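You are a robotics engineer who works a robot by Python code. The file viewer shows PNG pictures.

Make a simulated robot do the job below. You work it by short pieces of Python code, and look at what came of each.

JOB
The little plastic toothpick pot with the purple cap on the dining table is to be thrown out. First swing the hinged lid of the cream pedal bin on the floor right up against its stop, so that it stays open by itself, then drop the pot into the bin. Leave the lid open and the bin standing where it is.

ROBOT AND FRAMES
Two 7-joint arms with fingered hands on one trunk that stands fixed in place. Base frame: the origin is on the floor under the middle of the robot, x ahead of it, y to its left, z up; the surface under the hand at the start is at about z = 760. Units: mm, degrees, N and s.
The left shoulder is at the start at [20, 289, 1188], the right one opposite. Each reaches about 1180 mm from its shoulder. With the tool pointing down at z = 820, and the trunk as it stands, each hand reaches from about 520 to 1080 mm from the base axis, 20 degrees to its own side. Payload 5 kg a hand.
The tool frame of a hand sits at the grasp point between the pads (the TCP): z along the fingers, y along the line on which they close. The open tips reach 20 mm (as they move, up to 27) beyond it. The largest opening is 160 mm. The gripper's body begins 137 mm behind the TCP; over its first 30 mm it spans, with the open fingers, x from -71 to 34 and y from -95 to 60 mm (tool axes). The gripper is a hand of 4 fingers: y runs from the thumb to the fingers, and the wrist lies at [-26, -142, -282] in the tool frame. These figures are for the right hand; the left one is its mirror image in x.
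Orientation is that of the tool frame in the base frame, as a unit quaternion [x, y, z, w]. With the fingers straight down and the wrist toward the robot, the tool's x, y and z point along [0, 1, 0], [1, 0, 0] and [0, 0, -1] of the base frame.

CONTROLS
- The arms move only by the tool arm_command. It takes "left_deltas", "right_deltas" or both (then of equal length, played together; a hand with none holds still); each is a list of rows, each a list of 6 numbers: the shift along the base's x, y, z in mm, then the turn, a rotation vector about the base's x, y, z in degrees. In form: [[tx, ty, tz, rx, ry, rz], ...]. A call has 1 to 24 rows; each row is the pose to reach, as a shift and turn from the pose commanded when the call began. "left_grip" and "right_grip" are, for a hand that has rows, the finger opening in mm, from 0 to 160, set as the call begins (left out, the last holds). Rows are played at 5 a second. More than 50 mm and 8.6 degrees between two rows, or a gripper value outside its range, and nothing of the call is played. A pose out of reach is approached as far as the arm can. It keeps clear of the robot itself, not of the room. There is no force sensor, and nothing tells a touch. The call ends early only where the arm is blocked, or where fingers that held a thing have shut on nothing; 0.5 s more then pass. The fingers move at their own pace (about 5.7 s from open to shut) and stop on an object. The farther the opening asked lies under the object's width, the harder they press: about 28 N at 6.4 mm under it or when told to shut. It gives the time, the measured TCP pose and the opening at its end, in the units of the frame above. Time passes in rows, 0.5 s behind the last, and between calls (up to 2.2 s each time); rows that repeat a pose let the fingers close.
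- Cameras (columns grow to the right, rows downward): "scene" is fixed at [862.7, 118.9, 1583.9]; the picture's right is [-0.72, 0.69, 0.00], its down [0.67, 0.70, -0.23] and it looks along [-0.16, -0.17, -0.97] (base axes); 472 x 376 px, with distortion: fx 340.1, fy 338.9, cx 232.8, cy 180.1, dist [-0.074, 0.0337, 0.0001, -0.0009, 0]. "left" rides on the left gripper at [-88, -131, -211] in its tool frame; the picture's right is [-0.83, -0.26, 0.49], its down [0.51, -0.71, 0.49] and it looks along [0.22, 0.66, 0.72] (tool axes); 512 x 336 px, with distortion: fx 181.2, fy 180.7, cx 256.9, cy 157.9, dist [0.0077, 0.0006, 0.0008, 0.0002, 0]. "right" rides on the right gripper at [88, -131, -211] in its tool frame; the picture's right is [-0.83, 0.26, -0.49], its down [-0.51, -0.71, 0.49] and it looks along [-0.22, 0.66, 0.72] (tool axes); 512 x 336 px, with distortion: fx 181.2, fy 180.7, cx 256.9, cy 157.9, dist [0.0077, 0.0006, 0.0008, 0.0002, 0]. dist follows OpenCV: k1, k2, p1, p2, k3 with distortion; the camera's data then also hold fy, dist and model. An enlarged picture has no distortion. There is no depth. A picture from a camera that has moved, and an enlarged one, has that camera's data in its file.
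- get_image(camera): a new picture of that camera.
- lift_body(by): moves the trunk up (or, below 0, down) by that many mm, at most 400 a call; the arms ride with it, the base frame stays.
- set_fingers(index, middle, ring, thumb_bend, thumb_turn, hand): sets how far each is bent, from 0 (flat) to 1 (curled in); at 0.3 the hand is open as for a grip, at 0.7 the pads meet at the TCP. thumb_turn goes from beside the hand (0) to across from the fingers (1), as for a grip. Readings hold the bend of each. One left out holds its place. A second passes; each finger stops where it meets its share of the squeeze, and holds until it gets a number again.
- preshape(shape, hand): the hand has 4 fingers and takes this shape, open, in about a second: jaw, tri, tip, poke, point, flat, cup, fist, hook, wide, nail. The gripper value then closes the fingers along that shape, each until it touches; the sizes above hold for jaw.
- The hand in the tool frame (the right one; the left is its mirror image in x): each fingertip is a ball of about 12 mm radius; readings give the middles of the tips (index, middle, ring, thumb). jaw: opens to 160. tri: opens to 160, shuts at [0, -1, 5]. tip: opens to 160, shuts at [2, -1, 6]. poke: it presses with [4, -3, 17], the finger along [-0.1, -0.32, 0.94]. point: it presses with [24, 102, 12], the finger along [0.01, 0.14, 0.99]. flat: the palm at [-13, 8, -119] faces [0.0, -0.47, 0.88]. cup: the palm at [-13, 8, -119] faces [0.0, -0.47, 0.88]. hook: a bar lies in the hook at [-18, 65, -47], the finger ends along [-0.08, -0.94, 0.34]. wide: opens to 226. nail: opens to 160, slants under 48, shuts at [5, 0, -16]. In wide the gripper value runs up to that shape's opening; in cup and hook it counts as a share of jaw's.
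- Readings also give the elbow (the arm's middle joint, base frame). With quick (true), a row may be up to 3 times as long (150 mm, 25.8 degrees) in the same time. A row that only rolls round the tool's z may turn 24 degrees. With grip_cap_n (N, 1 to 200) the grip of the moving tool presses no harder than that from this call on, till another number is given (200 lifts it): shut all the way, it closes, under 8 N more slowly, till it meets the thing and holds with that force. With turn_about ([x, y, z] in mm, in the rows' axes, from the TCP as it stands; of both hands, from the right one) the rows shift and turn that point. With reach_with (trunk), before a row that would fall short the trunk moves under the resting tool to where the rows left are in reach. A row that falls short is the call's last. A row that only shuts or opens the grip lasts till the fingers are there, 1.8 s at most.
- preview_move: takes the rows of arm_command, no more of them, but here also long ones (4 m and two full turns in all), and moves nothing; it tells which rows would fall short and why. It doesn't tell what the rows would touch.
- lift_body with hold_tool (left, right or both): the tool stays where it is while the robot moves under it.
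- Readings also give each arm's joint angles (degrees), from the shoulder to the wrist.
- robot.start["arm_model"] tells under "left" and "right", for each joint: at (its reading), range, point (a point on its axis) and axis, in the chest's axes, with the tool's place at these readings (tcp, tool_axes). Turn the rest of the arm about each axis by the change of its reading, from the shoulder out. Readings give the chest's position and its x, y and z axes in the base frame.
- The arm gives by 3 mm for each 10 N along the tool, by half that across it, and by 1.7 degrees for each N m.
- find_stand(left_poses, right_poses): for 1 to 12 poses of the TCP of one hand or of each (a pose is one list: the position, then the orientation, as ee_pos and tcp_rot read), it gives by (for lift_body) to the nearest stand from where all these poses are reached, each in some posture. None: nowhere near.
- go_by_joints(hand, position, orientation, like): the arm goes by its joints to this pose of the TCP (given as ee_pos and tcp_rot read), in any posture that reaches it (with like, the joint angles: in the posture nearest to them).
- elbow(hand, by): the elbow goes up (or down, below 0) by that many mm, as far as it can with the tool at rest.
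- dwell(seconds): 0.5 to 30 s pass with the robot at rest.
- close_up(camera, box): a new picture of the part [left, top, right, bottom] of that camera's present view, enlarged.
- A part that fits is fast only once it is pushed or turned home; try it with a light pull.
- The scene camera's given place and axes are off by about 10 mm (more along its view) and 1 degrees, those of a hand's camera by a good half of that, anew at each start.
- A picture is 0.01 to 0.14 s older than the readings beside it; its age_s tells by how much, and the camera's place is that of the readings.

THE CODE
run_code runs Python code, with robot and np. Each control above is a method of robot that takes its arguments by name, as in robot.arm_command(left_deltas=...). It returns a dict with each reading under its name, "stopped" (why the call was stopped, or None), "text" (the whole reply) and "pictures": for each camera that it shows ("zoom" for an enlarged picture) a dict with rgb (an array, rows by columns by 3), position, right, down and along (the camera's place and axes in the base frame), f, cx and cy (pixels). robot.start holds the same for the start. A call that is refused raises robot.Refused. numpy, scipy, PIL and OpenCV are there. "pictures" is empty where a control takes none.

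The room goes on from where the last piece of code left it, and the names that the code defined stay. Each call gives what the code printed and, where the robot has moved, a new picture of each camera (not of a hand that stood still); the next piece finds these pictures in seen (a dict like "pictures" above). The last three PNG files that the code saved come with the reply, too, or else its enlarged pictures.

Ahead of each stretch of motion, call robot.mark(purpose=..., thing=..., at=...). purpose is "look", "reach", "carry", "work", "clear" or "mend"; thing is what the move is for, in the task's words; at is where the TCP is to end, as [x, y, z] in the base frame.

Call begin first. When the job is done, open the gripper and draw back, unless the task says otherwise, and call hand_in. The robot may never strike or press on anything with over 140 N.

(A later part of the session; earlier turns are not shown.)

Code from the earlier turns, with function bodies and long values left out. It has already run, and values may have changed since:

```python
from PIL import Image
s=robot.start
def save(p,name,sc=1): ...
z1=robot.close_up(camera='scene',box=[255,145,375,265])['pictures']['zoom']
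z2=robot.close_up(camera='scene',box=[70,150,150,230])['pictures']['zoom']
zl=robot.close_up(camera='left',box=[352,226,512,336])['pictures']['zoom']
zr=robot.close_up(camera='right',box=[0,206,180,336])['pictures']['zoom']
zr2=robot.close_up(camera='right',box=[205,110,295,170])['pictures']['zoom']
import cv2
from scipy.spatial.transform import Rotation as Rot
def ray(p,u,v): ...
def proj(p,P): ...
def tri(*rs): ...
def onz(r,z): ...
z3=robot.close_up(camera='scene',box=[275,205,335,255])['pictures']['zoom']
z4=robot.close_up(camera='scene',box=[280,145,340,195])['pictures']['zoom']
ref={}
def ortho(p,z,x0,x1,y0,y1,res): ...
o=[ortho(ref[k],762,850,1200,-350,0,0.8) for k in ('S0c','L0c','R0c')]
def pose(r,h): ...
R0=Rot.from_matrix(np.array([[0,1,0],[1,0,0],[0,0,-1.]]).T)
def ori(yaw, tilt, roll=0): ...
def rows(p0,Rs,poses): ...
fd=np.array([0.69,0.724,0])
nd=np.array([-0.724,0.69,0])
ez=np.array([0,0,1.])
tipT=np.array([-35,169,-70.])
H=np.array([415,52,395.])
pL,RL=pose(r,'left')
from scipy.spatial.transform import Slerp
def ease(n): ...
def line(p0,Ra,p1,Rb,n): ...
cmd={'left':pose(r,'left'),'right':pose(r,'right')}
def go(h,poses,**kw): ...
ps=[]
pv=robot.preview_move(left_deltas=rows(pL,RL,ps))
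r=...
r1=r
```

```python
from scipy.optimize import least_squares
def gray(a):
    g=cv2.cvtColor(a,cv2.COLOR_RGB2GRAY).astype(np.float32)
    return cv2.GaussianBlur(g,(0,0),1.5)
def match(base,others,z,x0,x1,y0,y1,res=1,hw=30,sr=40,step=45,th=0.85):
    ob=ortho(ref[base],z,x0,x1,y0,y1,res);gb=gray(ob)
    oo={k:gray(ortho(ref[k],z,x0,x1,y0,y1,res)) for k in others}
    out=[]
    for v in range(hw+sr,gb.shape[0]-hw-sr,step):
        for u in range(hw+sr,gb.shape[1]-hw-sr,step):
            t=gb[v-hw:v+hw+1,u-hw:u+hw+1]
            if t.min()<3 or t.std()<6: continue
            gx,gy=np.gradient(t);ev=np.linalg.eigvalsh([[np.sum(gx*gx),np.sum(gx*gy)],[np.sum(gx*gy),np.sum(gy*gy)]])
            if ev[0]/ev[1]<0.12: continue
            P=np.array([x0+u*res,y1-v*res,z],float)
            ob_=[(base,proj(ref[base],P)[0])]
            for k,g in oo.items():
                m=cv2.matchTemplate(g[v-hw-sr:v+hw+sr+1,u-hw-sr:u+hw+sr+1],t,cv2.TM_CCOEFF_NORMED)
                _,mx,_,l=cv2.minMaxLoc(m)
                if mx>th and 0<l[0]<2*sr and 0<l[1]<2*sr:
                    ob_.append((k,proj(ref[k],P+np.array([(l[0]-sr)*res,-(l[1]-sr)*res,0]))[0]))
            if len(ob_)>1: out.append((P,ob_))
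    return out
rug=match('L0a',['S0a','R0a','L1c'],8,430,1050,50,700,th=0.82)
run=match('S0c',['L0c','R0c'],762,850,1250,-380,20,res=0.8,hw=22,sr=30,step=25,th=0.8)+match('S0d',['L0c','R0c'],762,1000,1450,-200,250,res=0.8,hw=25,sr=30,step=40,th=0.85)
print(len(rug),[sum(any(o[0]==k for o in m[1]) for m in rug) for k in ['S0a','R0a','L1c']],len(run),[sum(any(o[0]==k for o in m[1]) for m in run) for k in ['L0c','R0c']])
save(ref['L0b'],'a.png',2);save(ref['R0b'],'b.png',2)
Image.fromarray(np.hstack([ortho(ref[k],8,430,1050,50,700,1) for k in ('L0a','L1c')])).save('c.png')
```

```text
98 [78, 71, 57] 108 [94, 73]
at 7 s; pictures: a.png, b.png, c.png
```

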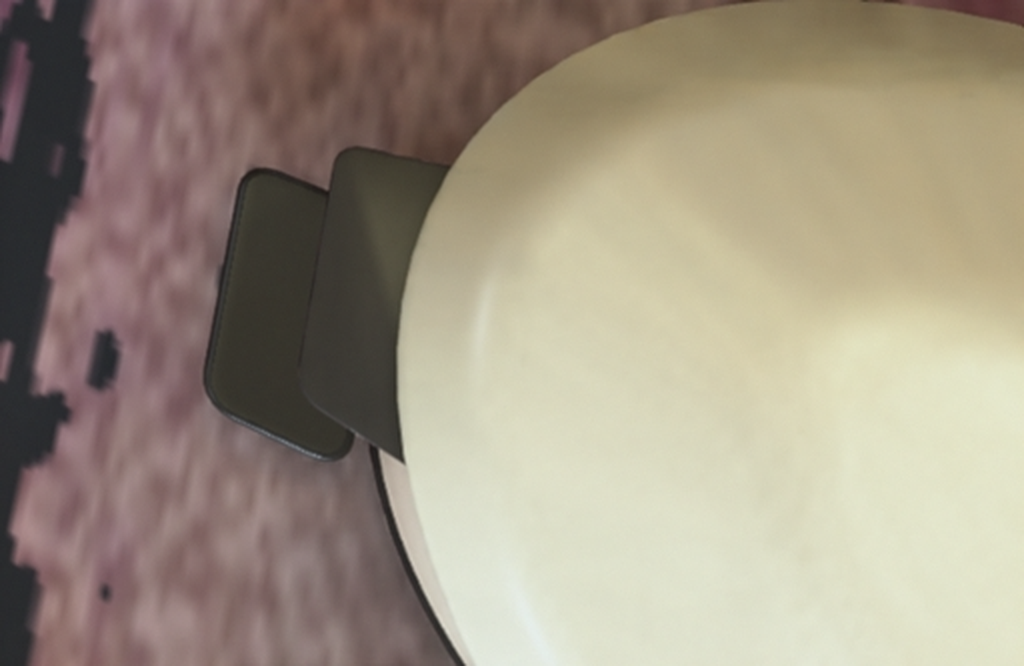

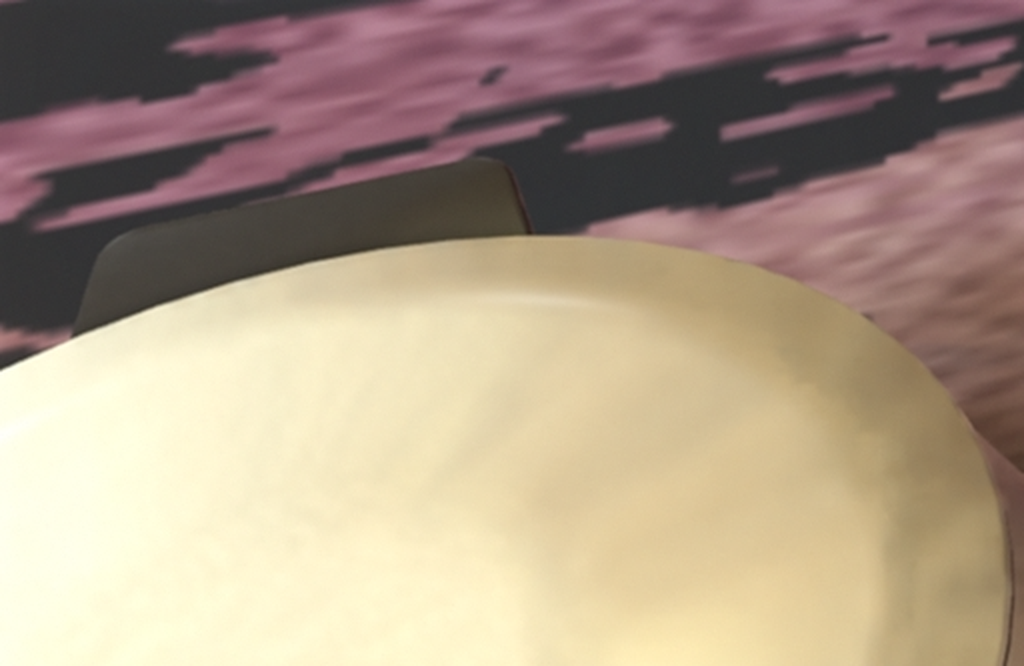

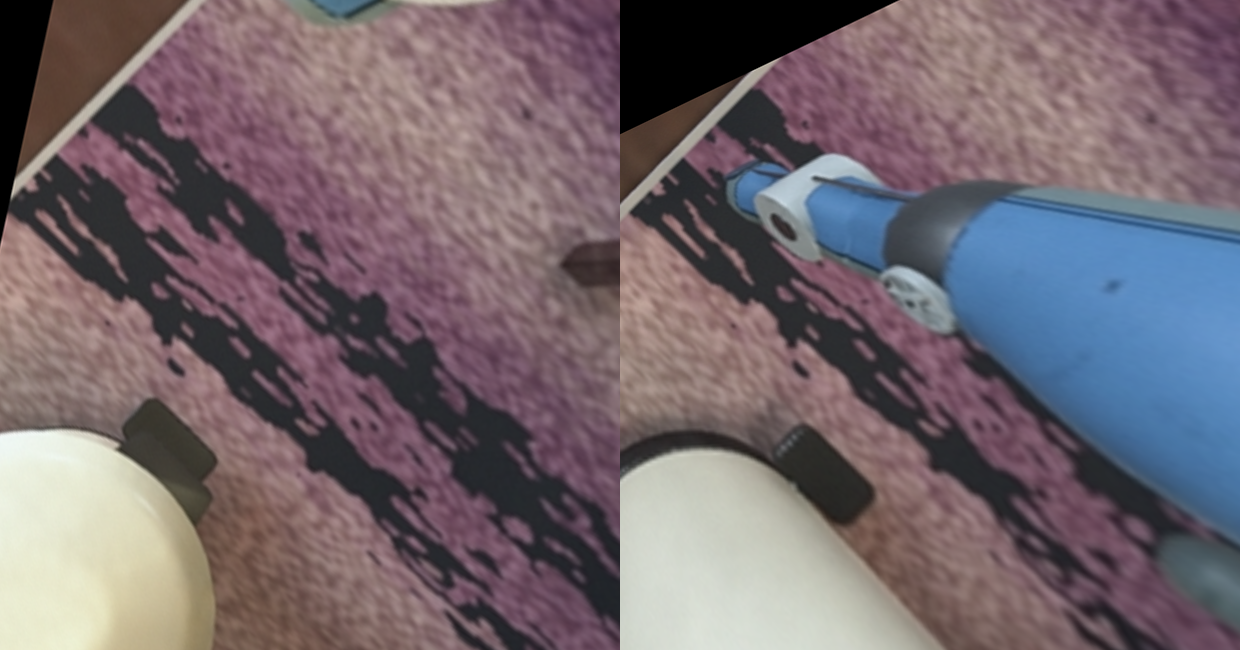

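```python
ref.update(Sz1=z1,Sz2=z2,Sz3=z3,Sz4=z4,Lzl=zl,Rzr=zr,Rzr2=zr2)
def corr(p,d):
    M=np.stack([p['right'],p['down'],p['along']],1)
    M2=M@Rot.from_rotvec(d[3:],degrees=True).as_matrix()
    q=dict(p);q['position']=p['position']+M@d[:3];q['right'],q['down'],q['along']=M2.T
    return q
ci={'S':0,'L':1,'R':2}
h2=lambda u,v:np.array([(u+.5)/2-.5,(v+.5)/2-.5])
free=[(np.array([620,221,375.]),[('Sz3',h2(446,408)),('L0b',h2(340,151)),('R0b',h2(498,160)),('L1b',h2(322,342))]),
      (np.array([573,268,375.]),[('Sz3',h2(723,408)),('L0b',h2(302,391)),('R0b',h2(112,240)),('L1b',h2(355,391))]),
      (np.array([963,-208,836.]),[('Sz2',np.array([199.5,168.5])),('Rzr2',h2(534,266))])]
p1,R1=pose(r1,'left')
known=[(p1+R1.apply(r1['left_fingertips'][0]),[('S1',h2(495,339))])]
def solve(rug,run,free,known):
    obs={}
    pts=rug+run+free+known
    for i,(P,ob) in enumerate(pts):
        w=1 if i<len(rug)+len(run) else 3
        for k,uv in ob: obs.setdefault(k,[]).append((i,uv[0],uv[1],w))
    obs={k:np.array(v) for k,v in obs.items()}
    n1,n2,n3=len(rug),len(run),len(free)
    def unpack(x):
        xy=x[20:20+2*(n1+n2)].reshape(-1,2)
        P=np.c_[xy,np.r_[np.full(n1,x[18]),np.full(n2,x[19])]]
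        return np.vstack([P,x[20+2*(n1+n2):].reshape(-1,3)]+[k[0][None] for k in known])
    def fun(x):
        P=unpack(x);res=[x[0:3]/10,x[3:6]/1,x[6:9]/5,x[9:12]/.5,x[12:15]/5,x[15:18]/.5,[(x[18]-6)/5,(x[19]-761)/5]]
        for k,o in obs.items():
            c=ci[k[0]];q=corr(ref[k],x[6*c:6*c+6])
            res.append((((proj(q,P[o[:,0].astype(int)])-o[:,1:3])/q['f']/0.005)*o[:,3:4]).ravel())
        return np.concatenate(res)
    x0=np.r_[np.zeros(18),6,761,np.array([m[0][:2] for m in rug+run]).ravel(),np.array([m[0] for m in free]).ravel()]
    so=least_squares(fun,x0,loss='soft_l1',x_scale='jac',max_nfev=30)
    print('med',np.median(abs(so.fun)),np.percentile(abs(so.fun),95))
    return so.x[:18].reshape(3,6),so.x[18:20],unpack(so.x)[n1+n2:]
D,zs,FP=solve(rug,run,free,known)
np.set_printoptions(precision=2)
print(D,zs,FP)
C=lambda k:corr(ref[k],D[ci[k[0]]])
for (P,ob),Q in zip(free+known,FP):
    print([(k,round(float(np.linalg.norm(np.cross(Q-ray(C(k),*uv)[0],ray(C(k),*uv)[1]))),1)) for k,uv in ob])
print('hingeA',tri(ray(C('Sz4'),*h2(326,235)),ray(C('Rzr'),*h2(281,505))))
print('hingeB',tri(ray(C('Sz4'),*h2(603,238)),ray(C('Rzr'),*h2(76,588)),ray(C('L1a'),*h2(772,64))))
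```

```text
med 0.16616692980950482 3.3324259917550014
[[ 5.86  0.42 10.23 -0.33 -0.37  0.05]
 [ 9.85 -1.28 -7.06  0.09 -0.59 -0.21]
 [ 1.48  7.98 -6.41  0.96 -0.61 -1.01]] [  6.01 762.21] [[ 617.67  220.73  358.75]
 [ 570.75  266.06  359.53]
 [ 963.58 -201.82  833.79]
 [ 518.26  373.13  303.26]]
[('Sz3', 1.5), ('L0b', 0.1), ('R0b', 0.2), ('L1b', 0.1)]
[('Sz3', 2.0), ('L0b', 1.3), ('R0b', 0.3), ('L1b', 0.2)]
[('Sz2', 0.5), ('Rzr2', 0.3)]
[('S1', 3.0)]
hingeA (array([433.03,  29.29, 358.73]), array([0.78, 0.78]))
hingeB (array([384.33,  77.72, 360.21]), array([0.83, 1.3 , 0.59]))
at 7 s; pictures: none, as the robot has not moved
```

```python
from PIL import ImageDraw
def overlay(k,name,balls=[],lines=[],sc=2):
    q=C(k);im=Image.fromarray(np.asarray(q['rgb']).astype(np.uint8));im=im.resize((im.width*sc,im.height*sc),Image.LANCZOS);d=ImageDraw.Draw(im)
    L=list(lines)
    for P,rad in balls:
        v=P-q['position'];v/=np.linalg.norm(v);a=np.cross(v,[0.3,0.2,1]);a/=np.linalg.norm(a);b=np.cross(v,a)
        t=np.linspace(0,2*np.pi,40)[:,None];L.append(P+rad*(np.cos(t)*a+np.sin(t)*b))
    for l in L:
        uv=(proj(q,np.array(l))+.5)*sc-.5;d.line([tuple(x) for x in uv],fill=(255,0,0),width=1)
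    im.save(name)
ref['L1f']=robot.close_up(camera='left',box=[195,105,280,161])['pictures']['zoom']
ref['L1t']=robot.close_up(camera='left',box=[225,240,310,296])['pictures']['zoom']
ref['R0t']=robot.close_up(camera='right',box=[200,230,285,286])['pictures']['zoom']
tips=[(p1+R1.apply(t),12) for t in r1['left_fingertips']]
overlay('L1f','a.png',tips);overlay('L1t','b.png',tips)
pr,Rr=pose(s,'right');tr=[(pr+Rr.apply(t),12) for t in s['right_fingertips']]
overlay('Rzr2','c.png',tr)
pts=np.array([onz(ray(C('Sz1'),*uv),358) for uv in [(114.5,150),(327.5,152),(222,48),(222,255)]]);print(pts)
print(onz(ray(C('Sz3'),*h2(582,329)),359),onz(ray(C('Sz3'),*h2(582,413)),359))
```

```text
[[584.53  55.82 358.  ]
 [404.72 231.05 358.  ]
 [401.43  57.27 358.  ]
 [582.68 228.29 358.  ]]
[579.9  231.57 359.  ] [594.46 245.28 359.  ]
at 7 s; pictures: a.png, b.png, c.png
```

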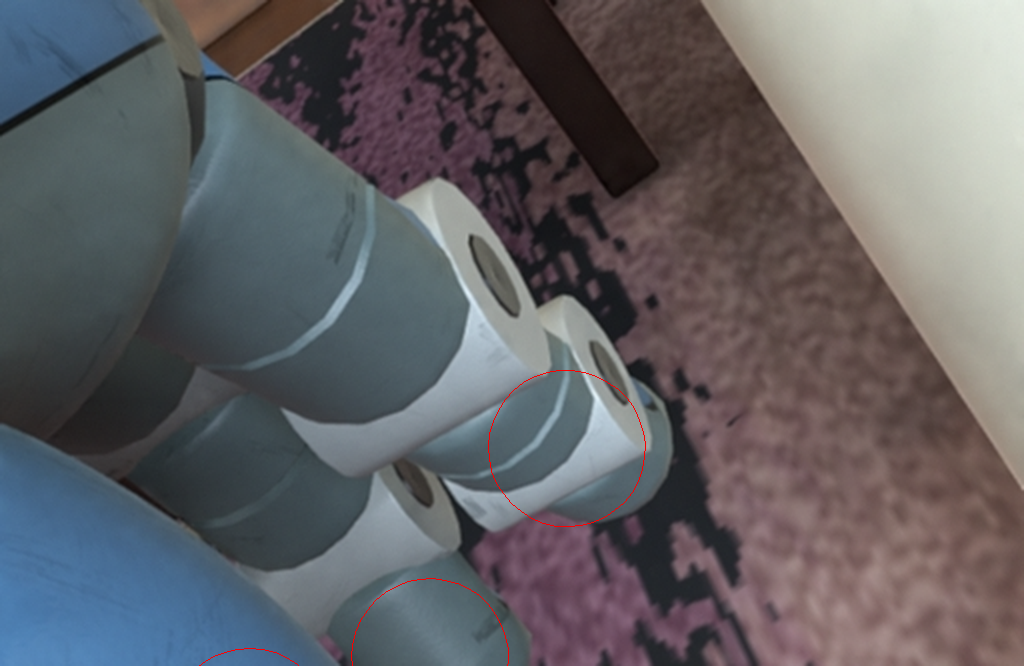

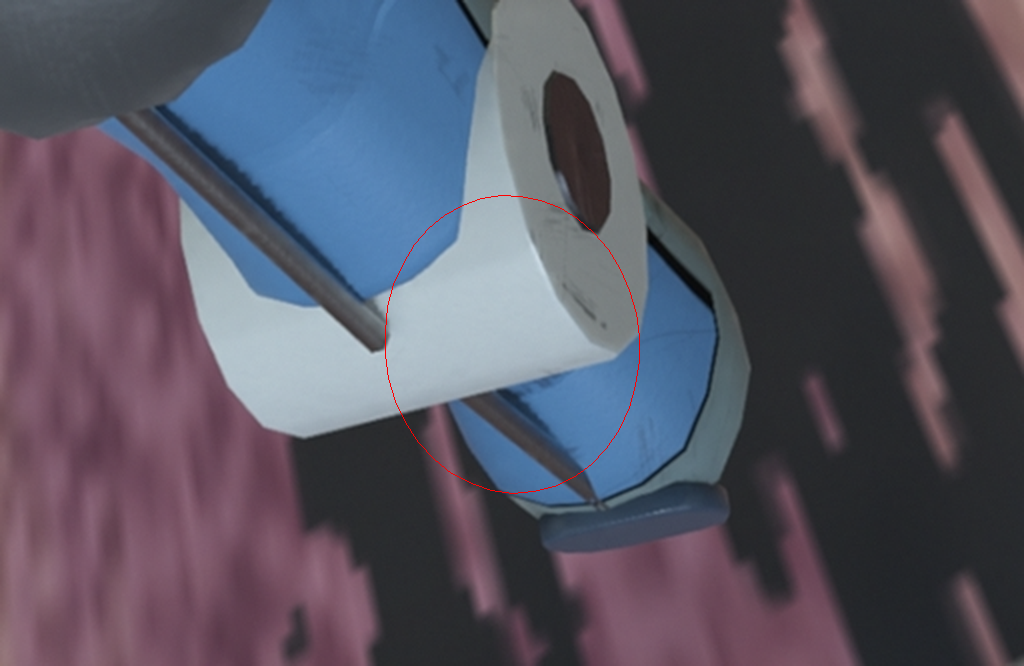

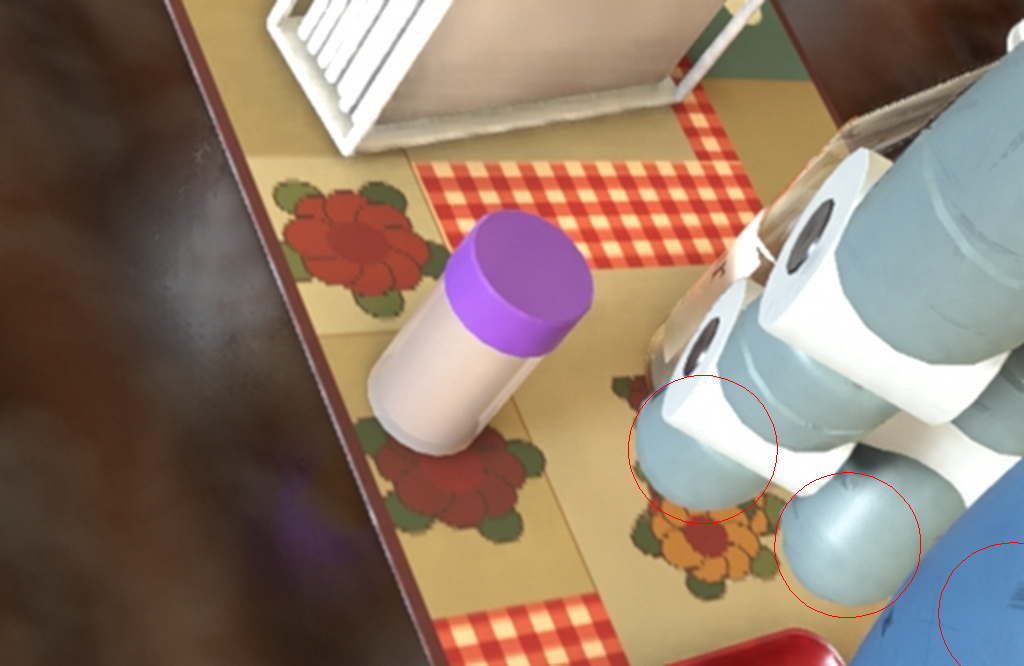

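```python
known=[(tips[0][0],[('S1',h2(495,339)),('L1f',h2(596,443))]),(tips[3][0],[('L1t',h2(605,365))]),(tr[0][0],[('Rzr2',h2(709,437))]),(tr[1][0],[('Rzr2',h2(855,532))])]
D,zs,FP=solve(rug,run,free,known)
print(D,zs,FP[:3])
for (P,ob),Q in zip(free+known,FP):
    print([(k,round(float(np.linalg.norm(np.cross(Q-ray(C(k),*uv)[0],ray(C(k),*uv)[1]))),1)) for k,uv in ob])
hA=tri(ray(C('Sz4'),*h2(326,235)),ray(C('Rzr'),*h2(281,505)));hB=tri(ray(C('Sz4'),*h2(603,238)),ray(C('Rzr'),*h2(76,588)),ray(C('L1a'),*h2(772,64)))
print(hA,hB)
zt=FP[:2,2].mean()
pts=np.array([onz(ray(C('Sz1'),*uv),zt-1) for uv in [(114.5,150),(327.5,152),(222,48),(222,255)]]);print(pts,pts.mean(0),np.linalg.norm(pts-pts.mean(0),axis=1))
Bc=pts.mean(0);t=np.linspace(0,2*np.pi,80)
circ=lambda c,rad,z:np.c_[c[0]+rad*np.cos(t),c[1]+rad*np.sin(t),np.full(80,z)]
overlay('L1a','a.png',[],[circ(Bc,125,zt),circ(Bc,125,zt-10),circ(Bc,125,zt-22)])
overlay('L1c','b.png',[],[circ(Bc,122,6)])
overlay('Lzl','c.png',[],[circ(Bc,125,zt)])
```

```text
med 0.21511409869105463 3.5084632770384254
[[  5.69   6.2    7.17   0.03  -0.25   0.65]
 [  0.18   0.91  -2.53   0.43   0.24   0.15]
 [ -2.57   7.72 -11.81   0.59  -0.18  -0.62]] [  9.92 761.72] [[ 617.82  223.12  359.16]
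 [ 571.57  269.08  360.33]
 [ 962.07 -203.62  832.78]]
[('Sz3', 0.6), ('L0b', 1.0), ('R0b', 0.6), ('L1b', 0.3)]
[('Sz3', 1.5), ('L0b', 0.4), ('R0b', 0.5), ('L1b', 0.1)]
[('Sz2', 0.4), ('Rzr2', 0.3)]
[('S1', 2.4), ('L1f', 0.4)]
[('L1t', 0.8)]
[('Rzr2', 0.5)]
[('Rzr2', 0.4)]
(array([431.06,  32.62, 361.96]), array([0.48, 0.48])) (array([383.68,  81.99, 361.86]), array([1.79, 0.3 , 1.72]))
[[582.76  57.26 358.74]
 [404.53 234.72 358.74]
 [399.06  60.63 358.74]
 [582.94 230.   358.74]] [492.32 145.65 358.74] [126.46 125.06 126.2  123.8 ]
at 7 s; pictures: a.png, b.png, c.png
```

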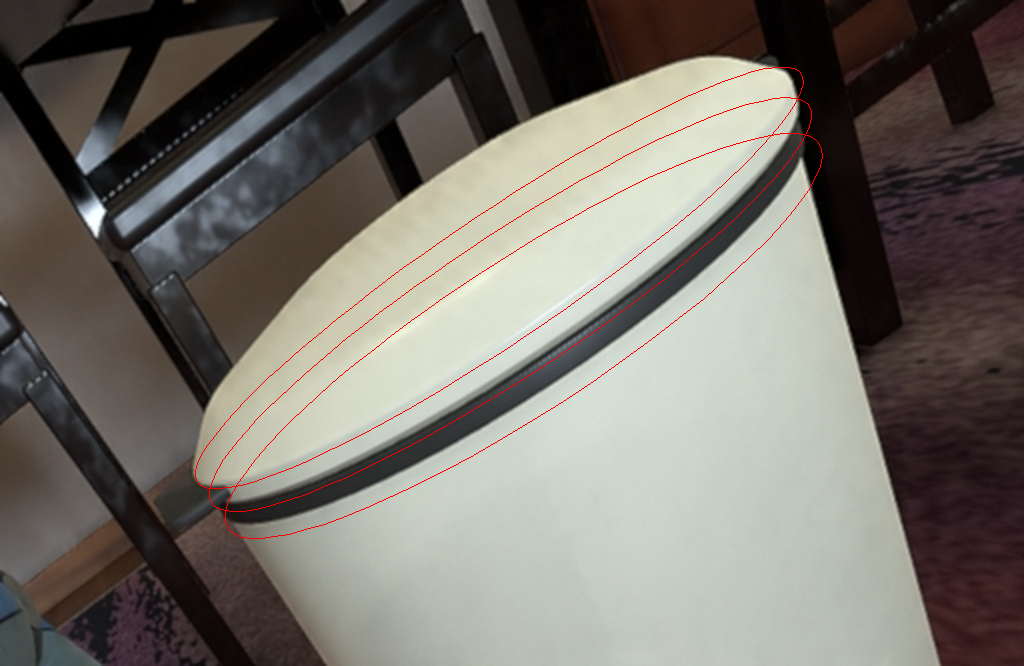

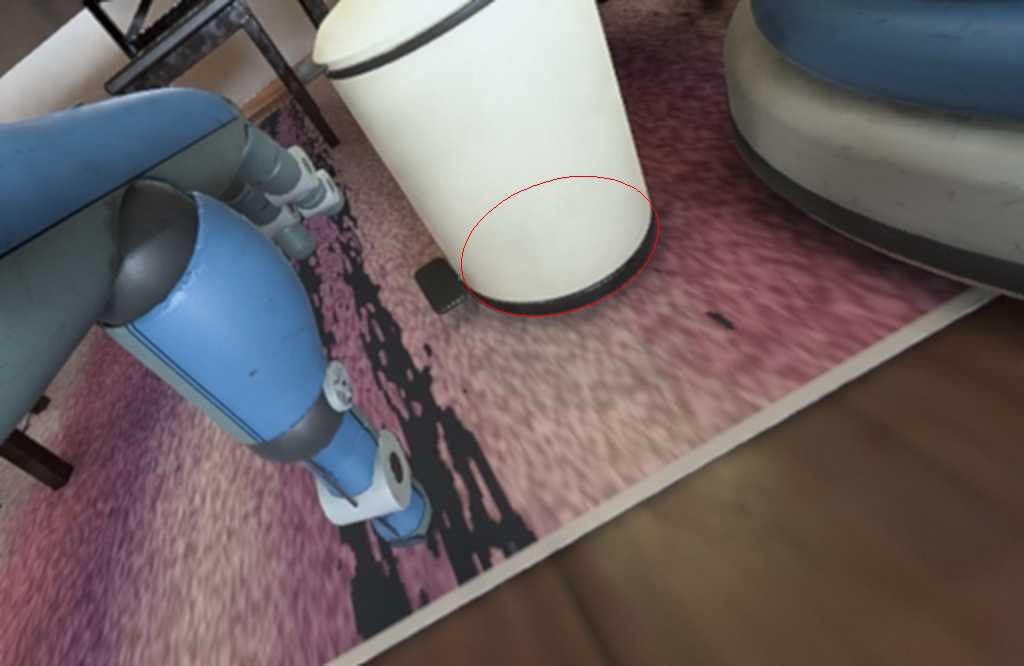

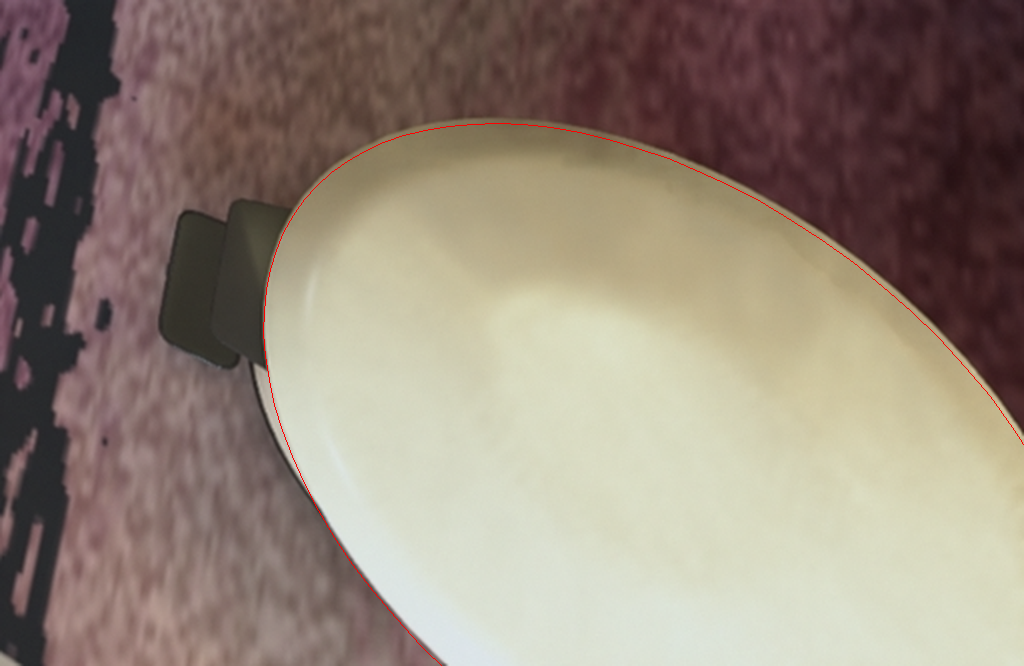

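```python
robot.mark(purpose='reach',thing='hinged lid of the cream pedal bin',at=[500,400,230])
r=robot.preshape(shape='flat',hand='left');print(r['text'])
Bc=np.array([493,145,0.]);fd=np.array([0.704,0.710,0]);nd=np.array([-0.710,0.704,0])
def fnz(P): P=np.atleast_2d(P)-Bc;return np.c_[P@fd,P@nd,P[:,2]]
def base(f,n,z): return Bc+f*fd+n*nd+z*ez
p,R=pose(r,'left');print(fnz(p+R.apply(r['left_fingertips'])))
```

```text
time: 7.5
left_ee_pos: [468.4, 463.8, 273.8]
left_tcp_rot: [0.937, 0.322, 0.044, 0.132]
left_finger_gap: 0.0
left_shape: flat
left_bend: [0.03, 0.01, 0.02, 0.33, 0.17]
left_fingertips: [[-19.9, 146.0, -29.8], [19.4, 167.1, -29.0], [57.3, 151.6, -35.6], [-72.8, 85.1, -71.5]]
left_joint angles: [45.3, 30.3, 12.7, 36.4, -91.6, 62.7, 18.7]
left_elbow: [274.7, 508.6, 889.9]
right_ee_pos: [680.4, -225.1, 996.7]
right_tcp_rot: [0.707, 0.707, 0.0, 0.0]
right_finger_gap: 159.6
right_shape: jaw
right_bend: [0.3, 0.3, 0.3, 0.3, 0.97]
right_fingertips: [[10.8, 91.3, 4.8], [-18.8, 91.7, 5.4], [-48.4, 93.2, -0.4], [-0.6, -92.8, 3.0]]
right_joint angles: [153.0, -2.9, 1.4, 113.7, 8.8, -2.3, -5.3]
right_elbow: [249.7, -268.2, 1569.5]
trunk travel left (down, up): [-189.0, 501.0]
chest position: [-1.1, 10.6, 1191.4]
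chest axes: [[1.0, 0.0, 0.0023], [0.0, 1.0, -0.0094], [-0.0023, 0.0094, 1.0]]
[[172.61 113.37 342.71]
 [208.97  88.02 347.65]
 [248.7   99.76 349.63]
 [129.14 189.56 366.16]]
at 8 s; pictures: scene, left
```

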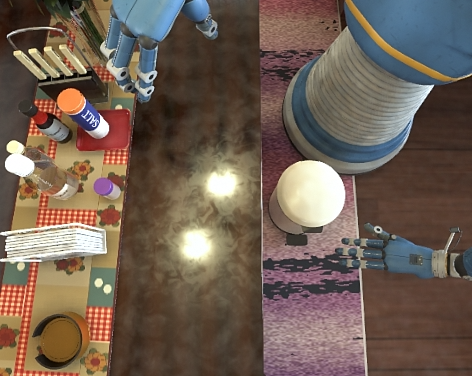

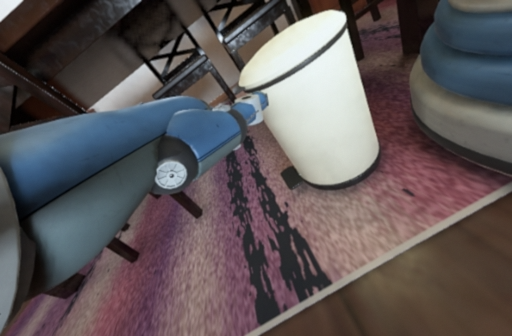

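```python
q=robot.close_up(camera='scene',box=[290,205,400,290]);ref['S2']=q['pictures']['zoom'];print(q['text'])
ref['L2']=robot.close_up(camera='left',box=[195,65,300,134])['pictures']['zoom']
tips=[(p+R.apply(t_),12) for t_ in r['left_fingertips']]
overlay('S2','a.png',tips);overlay('L2','b.png',tips)
```

```text
4.14 times; it has an f, cx and cy of its own
at 8 s; pictures: a.png, b.png
```

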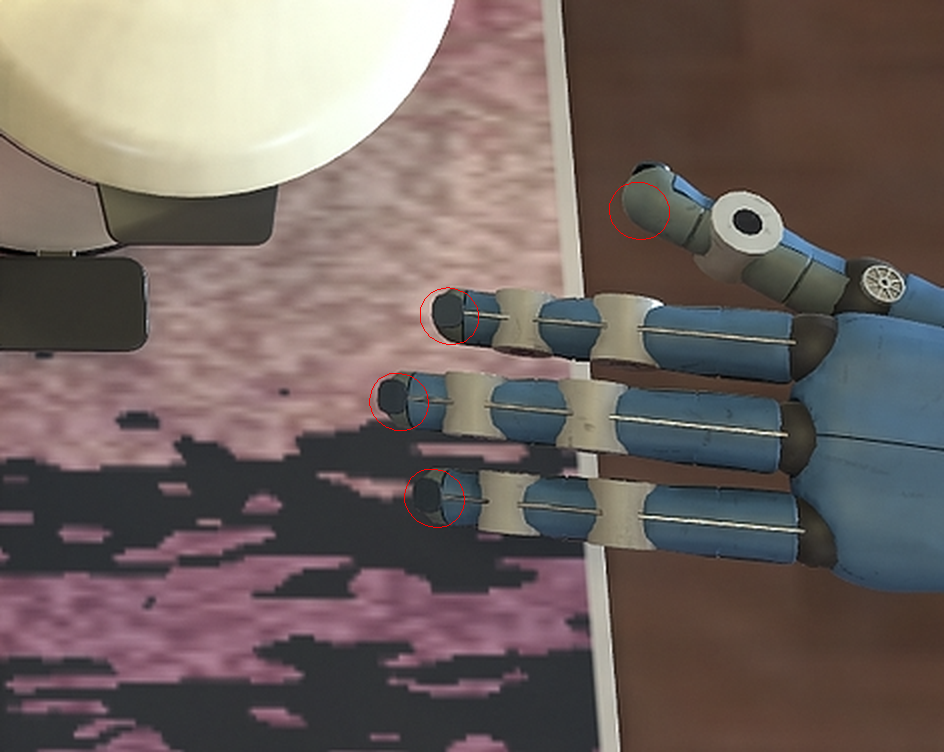

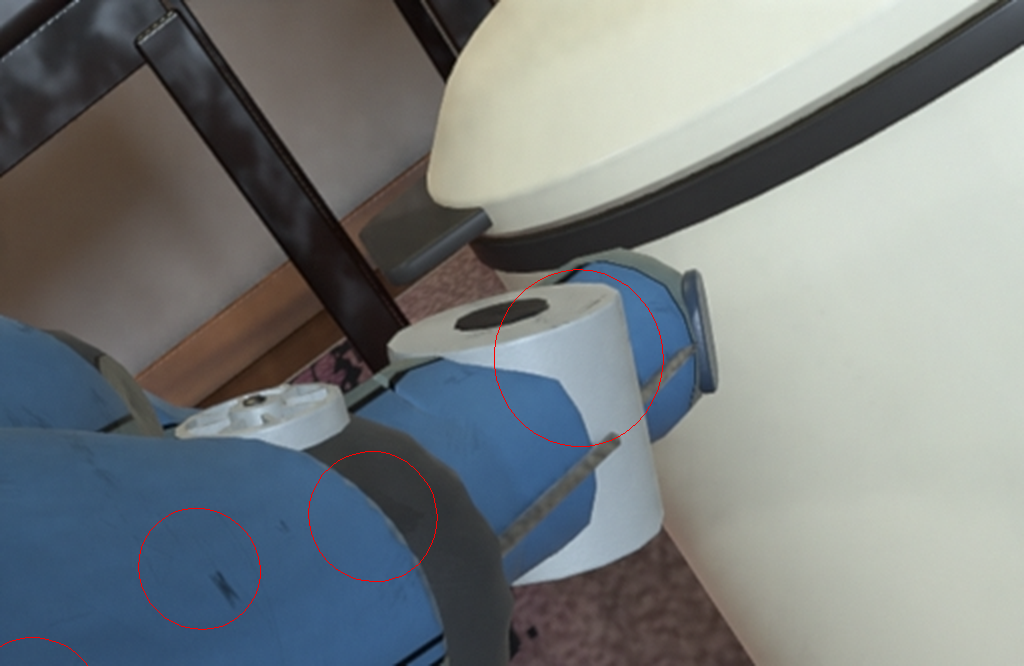

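```python
FT=np.array(r['left_fingertips']);FT[3]+=[-5,-2,0];tipT=FT[0]
ax=np.array([0,0.8,0.6])
def oriL(yaw,tilt,roll): return ori(yaw,tilt)*Rot.from_rotvec(ax*roll,degrees=True)
def tp(f,n,z,R): return (base(f,n,z)-R.apply(tipT),R)
for yaw,tilt,roll in [(-52,16,0),(-52,16,25),(-52,16,-25),(-55,14,30),(-55,14,40)]:
    P,R=tp(135,22,324,oriL(yaw,tilt,roll));x=fnz(P+R.apply(np.vstack([FT,[26,-142,-282]])))
    print(yaw,tilt,roll,x.round().tolist(),np.hypot(x[3,0],x[3,1]),np.linalg.norm(P+R.apply([26,-142,-282])-[20,289,1188]))
def arcpose(a):
    # a: angle of the index tip about the hinge
    rad=np.interp(a,[-8,3,16,120],[259,257,243,243]);n=np.interp(a,[3,20],[22,12])
    R=oriL(np.interp(a,[0,110],[-55,-70]),14,30)
    return tp(-122+rad*np.cos(np.radians(a)),n,358+rad*np.sin(np.radians(a)),R)
ps=[tp(135,22,324,oriL(-55,14,30))]+[arcpose(a) for a in range(0,116,10)]
print(robot.preview_move(left_deltas=rows(*cmd['left'],ps))['text'])
```

```text
-52 16 0 [[135.0, 22.0, 324.0], [171.0, -3.0, 329.0], [211.0, 9.0, 331.0], [87.0, 101.0, 347.0], [224.0, 360.0, 487.0]] 132.79186518987495 839.2450384680192
-52 16 25 [[135.0, 22.0, 324.0], [162.0, -8.0, 344.0], [199.0, -1.0, 361.0], [95.0, 108.0, 324.0], [207.0, 356.0, 503.0]] 143.95873977920022 817.316908306252
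-52 16 -25 [[135.0, 22.0, 324.0], [174.0, 3.0, 312.0], [209.0, 21.0, 300.0], [89.0, 91.0, 370.0], [233.0, 367.0, 466.0]] 127.61159665628203 860.733851532838
-55 14 30 [[135.0, 22.0, 324.0], [158.0, -10.0, 345.0], [193.0, -7.0, 366.0], [102.0, 111.0, 323.0], [219.0, 345.0, 517.0]] 151.26025319251414 813.3944303537697
-55 14 40 [[135.0, 22.0, 324.0], [152.0, -11.0, 349.0], [184.0, -10.0, 375.0], [109.0, 113.0, 316.0], [210.0, 345.0, 520.0]] 157.30832879922835 805.7256627018788
every row is in reach
left fingertips at the last pose, as now bent (base frame): [[339.0, 7.0, 584.0], [375.0, -9.0, 605.0], [405.0, 10.0, 625.0], [270.0, 67.0, 587.0]]
at 8 s; pictures: scene
```

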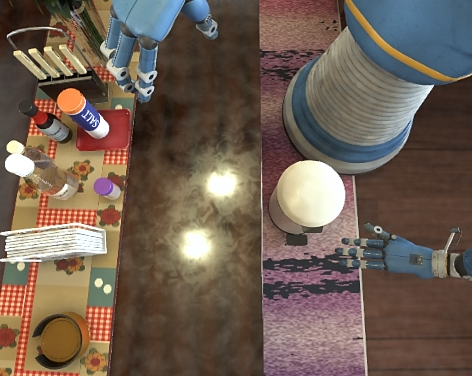

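```python
RA=oriL(-58,17,18)
P,R=tp(135.5,23,322,RA);x=fnz(P+R.apply(np.vstack([FT,[26,-142,-282]])));print(x.round(),np.hypot(x[3,0],x[3,1]),np.linalg.norm(P+R.apply([26,-142,-282])-[20,289,1188]))
# the arm sags a little under its aim: count rows from the measured pose
cmd['left']=(np.array(r['left_ee_pos']),cmd['left'][1])
t0=fnz(cmd['left'][0]+cmd['left'][1].apply(tipT))[0];t1=np.array([148,75,322.]);t2=np.array([135.5,23,322.])
sl=Slerp([0,1],Rot.concatenate([cmd['left'][1],RA]))
ps=[tp(*((1-u)**2*t0+2*u*(1-u)*t1+u*u*t2),sl(min(1,u/0.75))) for u in ease(9)]
pv=robot.preview_move(left_deltas=rows(*cmd['left'],ps));print(pv['text'])
if 'every row is in reach' in pv['text']:
    robot.mark(purpose='reach',thing='hinged lid of the cream pedal bin',at=[float(x) for x in ps[-1][0]])
    r=go('left',ps)
    p,R=pose(r,'left');print(fnz(p+R.apply(r['left_fingertips'])))
    ref['S3']=robot.close_up(camera='scene',box=[285,200,365,262])['pictures']['zoom']
    ref['L3']=robot.close_up(camera='left',box=[180,45,300,124])['pictures']['zoom']
    tips=[(p+R.apply(t_),12) for t_ in r['left_fingertips']]
    overlay('S3','a.png',tips);overlay('L3','b.png',tips)
```

```text
[[135.  23. 322.]
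 [163.  -8. 338.]
 [202.  -5. 351.]
 [101. 112. 327.]
 [248. 351. 491.]] 150.57151091307327 850.1795213020488
every row is in reach
left fingertips at the last pose, as now bent (base frame): [[571.0, 258.0, 322.0], [612.0, 255.0, 338.0], [638.0, 285.0, 351.0], [488.0, 296.0, 331.0]]
None 9.9 [549.8, 393.6, 262.0] aim [550.04 393.35 261.73] rot err [-0.15  0.17  0.22]
0.0 [0.0, 0.0, 0.0, 0.7, 0.0] [[-19.9, 154.6, -39.6], [18.7, 168.8, -31.2], [57.0, 156.1, -37.7], [-66.5, 90.1, -75.1]] [45.0, 23.0, 13.2, 30.6, -89.2, 58.5, 2.2] [289.9, 457.1, 869.7] [-0.7, 10.1, 1191.4]
[[131.12  18.9  333.87]
 [161.85  -8.79 340.99]
 [200.37  -7.44 354.58]
 [108.36 102.97 336.01]]
at 10 s; pictures: scene, left, a.png, b.png
```

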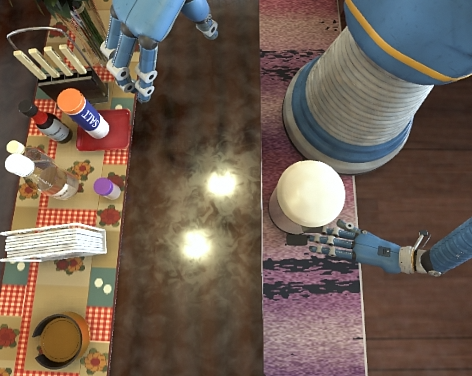

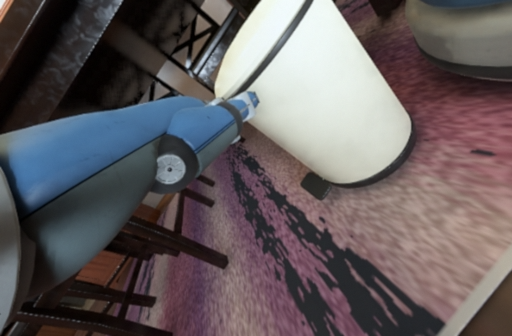

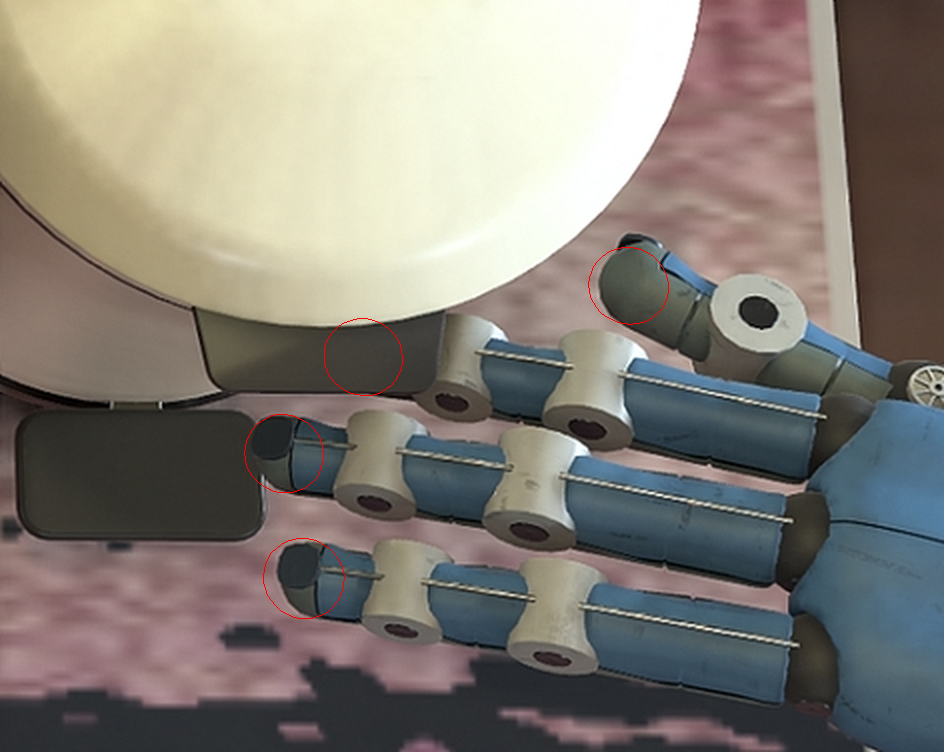

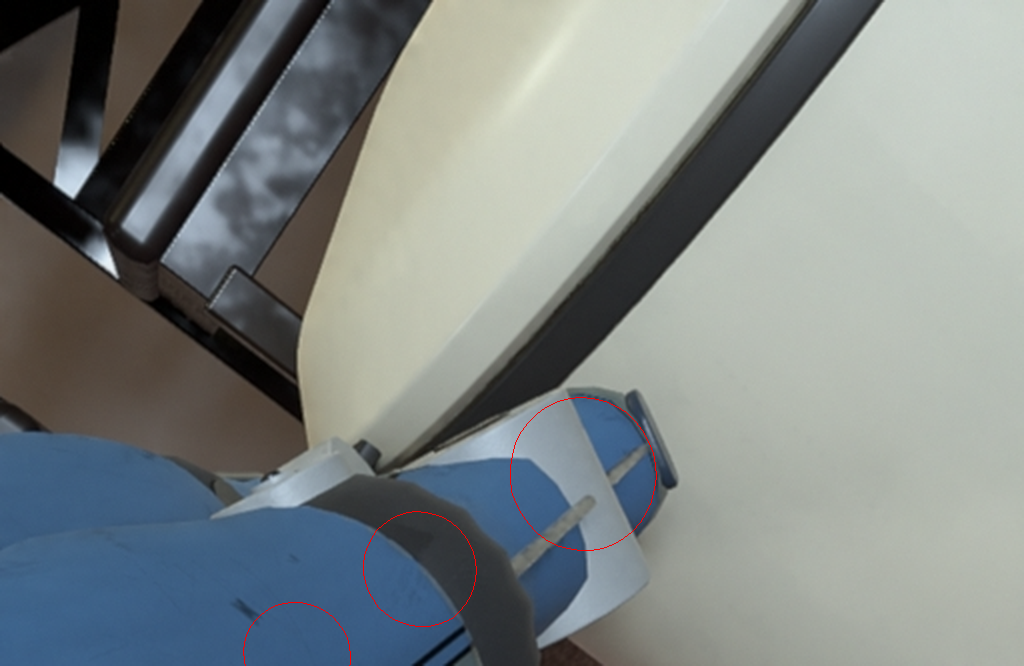

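```python
print('tab now',fnz(onz(ray(C('S3'),*h2(431,389)),360)),'before',fnz(onz(ray(C('Sz3'),*h2(723,408)),360)))
tipT=np.array(r['left_fingertips'][0])
t0=fnz(cmd['left'][0]+cmd['left'][1].apply(tipT))[0];a0=np.degrees(np.arctan2(t0[2]-358,t0[0]+122));print(t0,a0)
def arcpose(a):
    rad=np.interp(a,[a0,a0+1.2,3,16,120],[254,257,257,248,247]);n=np.interp(a,[0,50],[19,14])
    R=oriL(np.interp(a,[0,110],[-58,-70]),17,18)
    return tp(-122+rad*np.cos(np.radians(a)),n,358+rad*np.sin(np.radians(a)),R)
st=np.array([1.3,2,2.6,3.3,4,4.6]+[5]*12+[4.6,4,3.3,2.6,2,1.2]);A=a0+np.cumsum(st)/st.sum()*(87-a0)
ps=[arcpose(a) for a in A]
pv=robot.preview_move(left_deltas=rows(*cmd['left'],ps));print(pv['text'])
if 'every row is in reach' in pv['text']:
    robot.mark(purpose='work',thing='hinged lid of the cream pedal bin',at=[float(x) for x in ps[-1][0]])
    r=go('left',ps)
    p,R=pose(r,'left');print(fnz(p+R.apply(r['left_fingertips'])))
    ref['S4']=robot.close_up(camera='scene',box=[255,120,415,250])['pictures']['zoom']
    tips=[(p+R.apply(t_),12) for t_ in r['left_fingertips']]
    overlay('S4','a.png',tips)
```

```text
tab now [[143.1   32.94 360.  ]] before [[142.66  33.02 360.  ]]
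[130.37  18.91 333.29] -5.59252126931821
every row is in reach
left fingertips at the last pose, as now bent (base frame): [[405.0, 77.0, 606.0], [447.0, 73.0, 612.0], [477.0, 97.0, 627.0], [338.0, 133.0, 608.0]]
None 15.2 [408.0, 220.6, 532.9] aim [408.72 221.44 533.42] rot err [-0.01 -0.13  0.4 ]
153.6 [0.0, 0.0, 0.0, 0.7, 0.0] [[-19.5, 152.7, -38.6], [18.7, 168.8, -31.2], [57.0, 156.1, -37.7], [-66.5, 90.1, -75.1]] [88.7, 36.4, 10.7, 114.1, -73.5, 46.4, -54.7] [383.6, 548.0, 1143.1] [-1.4, 10.3, 1190.0]
[[-108.08   14.3   603.18]
 [ -83.73  -18.95  611.83]
 [ -45.58  -23.82  625.64]
 [-118.41   99.98  606.34]]
at 15 s; pictures: scene, left, a.png
```

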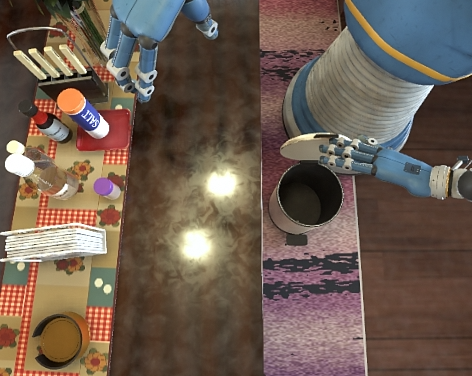

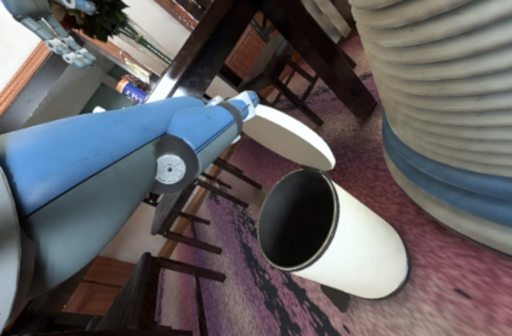

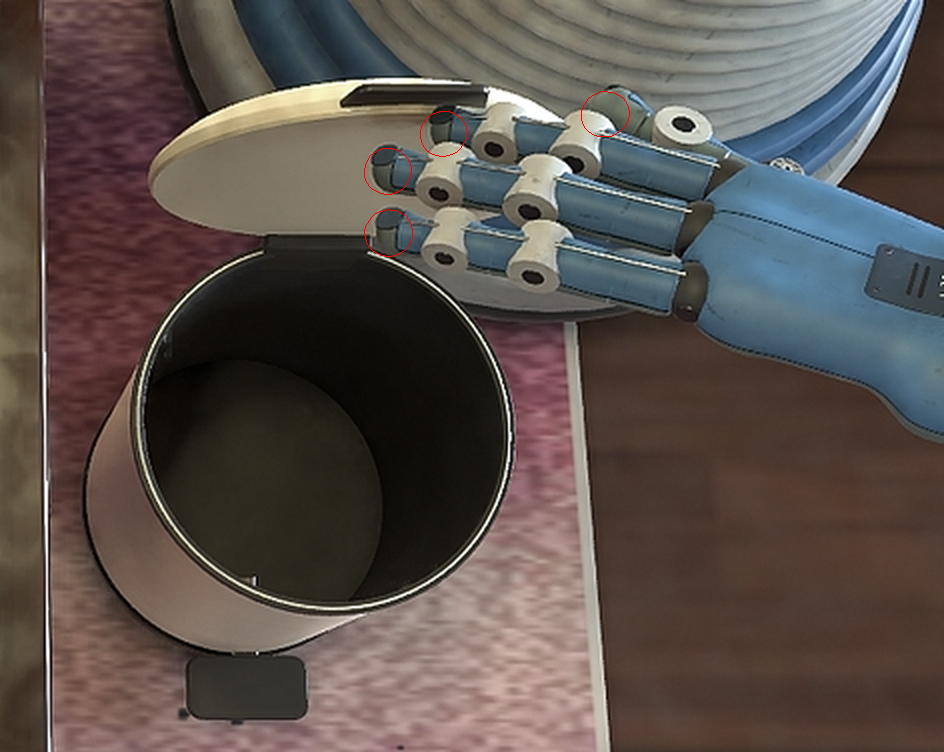

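```python
ref['S4b']=robot.close_up(camera='scene',box=[275,120,365,192])['pictures']['zoom']
ref['L4']=robot.close_up(camera='left',box=[220,85,370,185])['pictures']['zoom']
ref['L4b']=robot.close_up(camera='left',box=[230,140,450,320])['pictures']['zoom']
def lidpts(a,loc,hf=-122,hz=358):  # loc: (f,n,z) on the closed lid
    loc=np.atleast_2d(loc).astype(float);c,s_=np.cos(np.radians(a)),np.sin(np.radians(a))
    u=loc[:,0]-hf;w=loc[:,2]-hz
    return np.array([base(hf+c*a_-s_*b_,n_,hz+s_*a_+c*b_) for a_,b_,n_ in zip(u,w,loc[:,1])])
disc=np.c_[126*np.cos(t),126*np.sin(t),np.full(80,351)]
tab=np.array([[121,-35,355],[145,-35,355],[145,35,355],[121,35,355]])
for k,nm in (('S4b','a.png'),('L4','b.png'),('L4b','c.png')):
    overlay(k,nm,[],[lidpts(90,disc),lidpts(90,tab),circ(Bc,123,349),circ(Bc,122,8)])
```

```text
at 15 s; pictures: a.png, b.png, c.png
```

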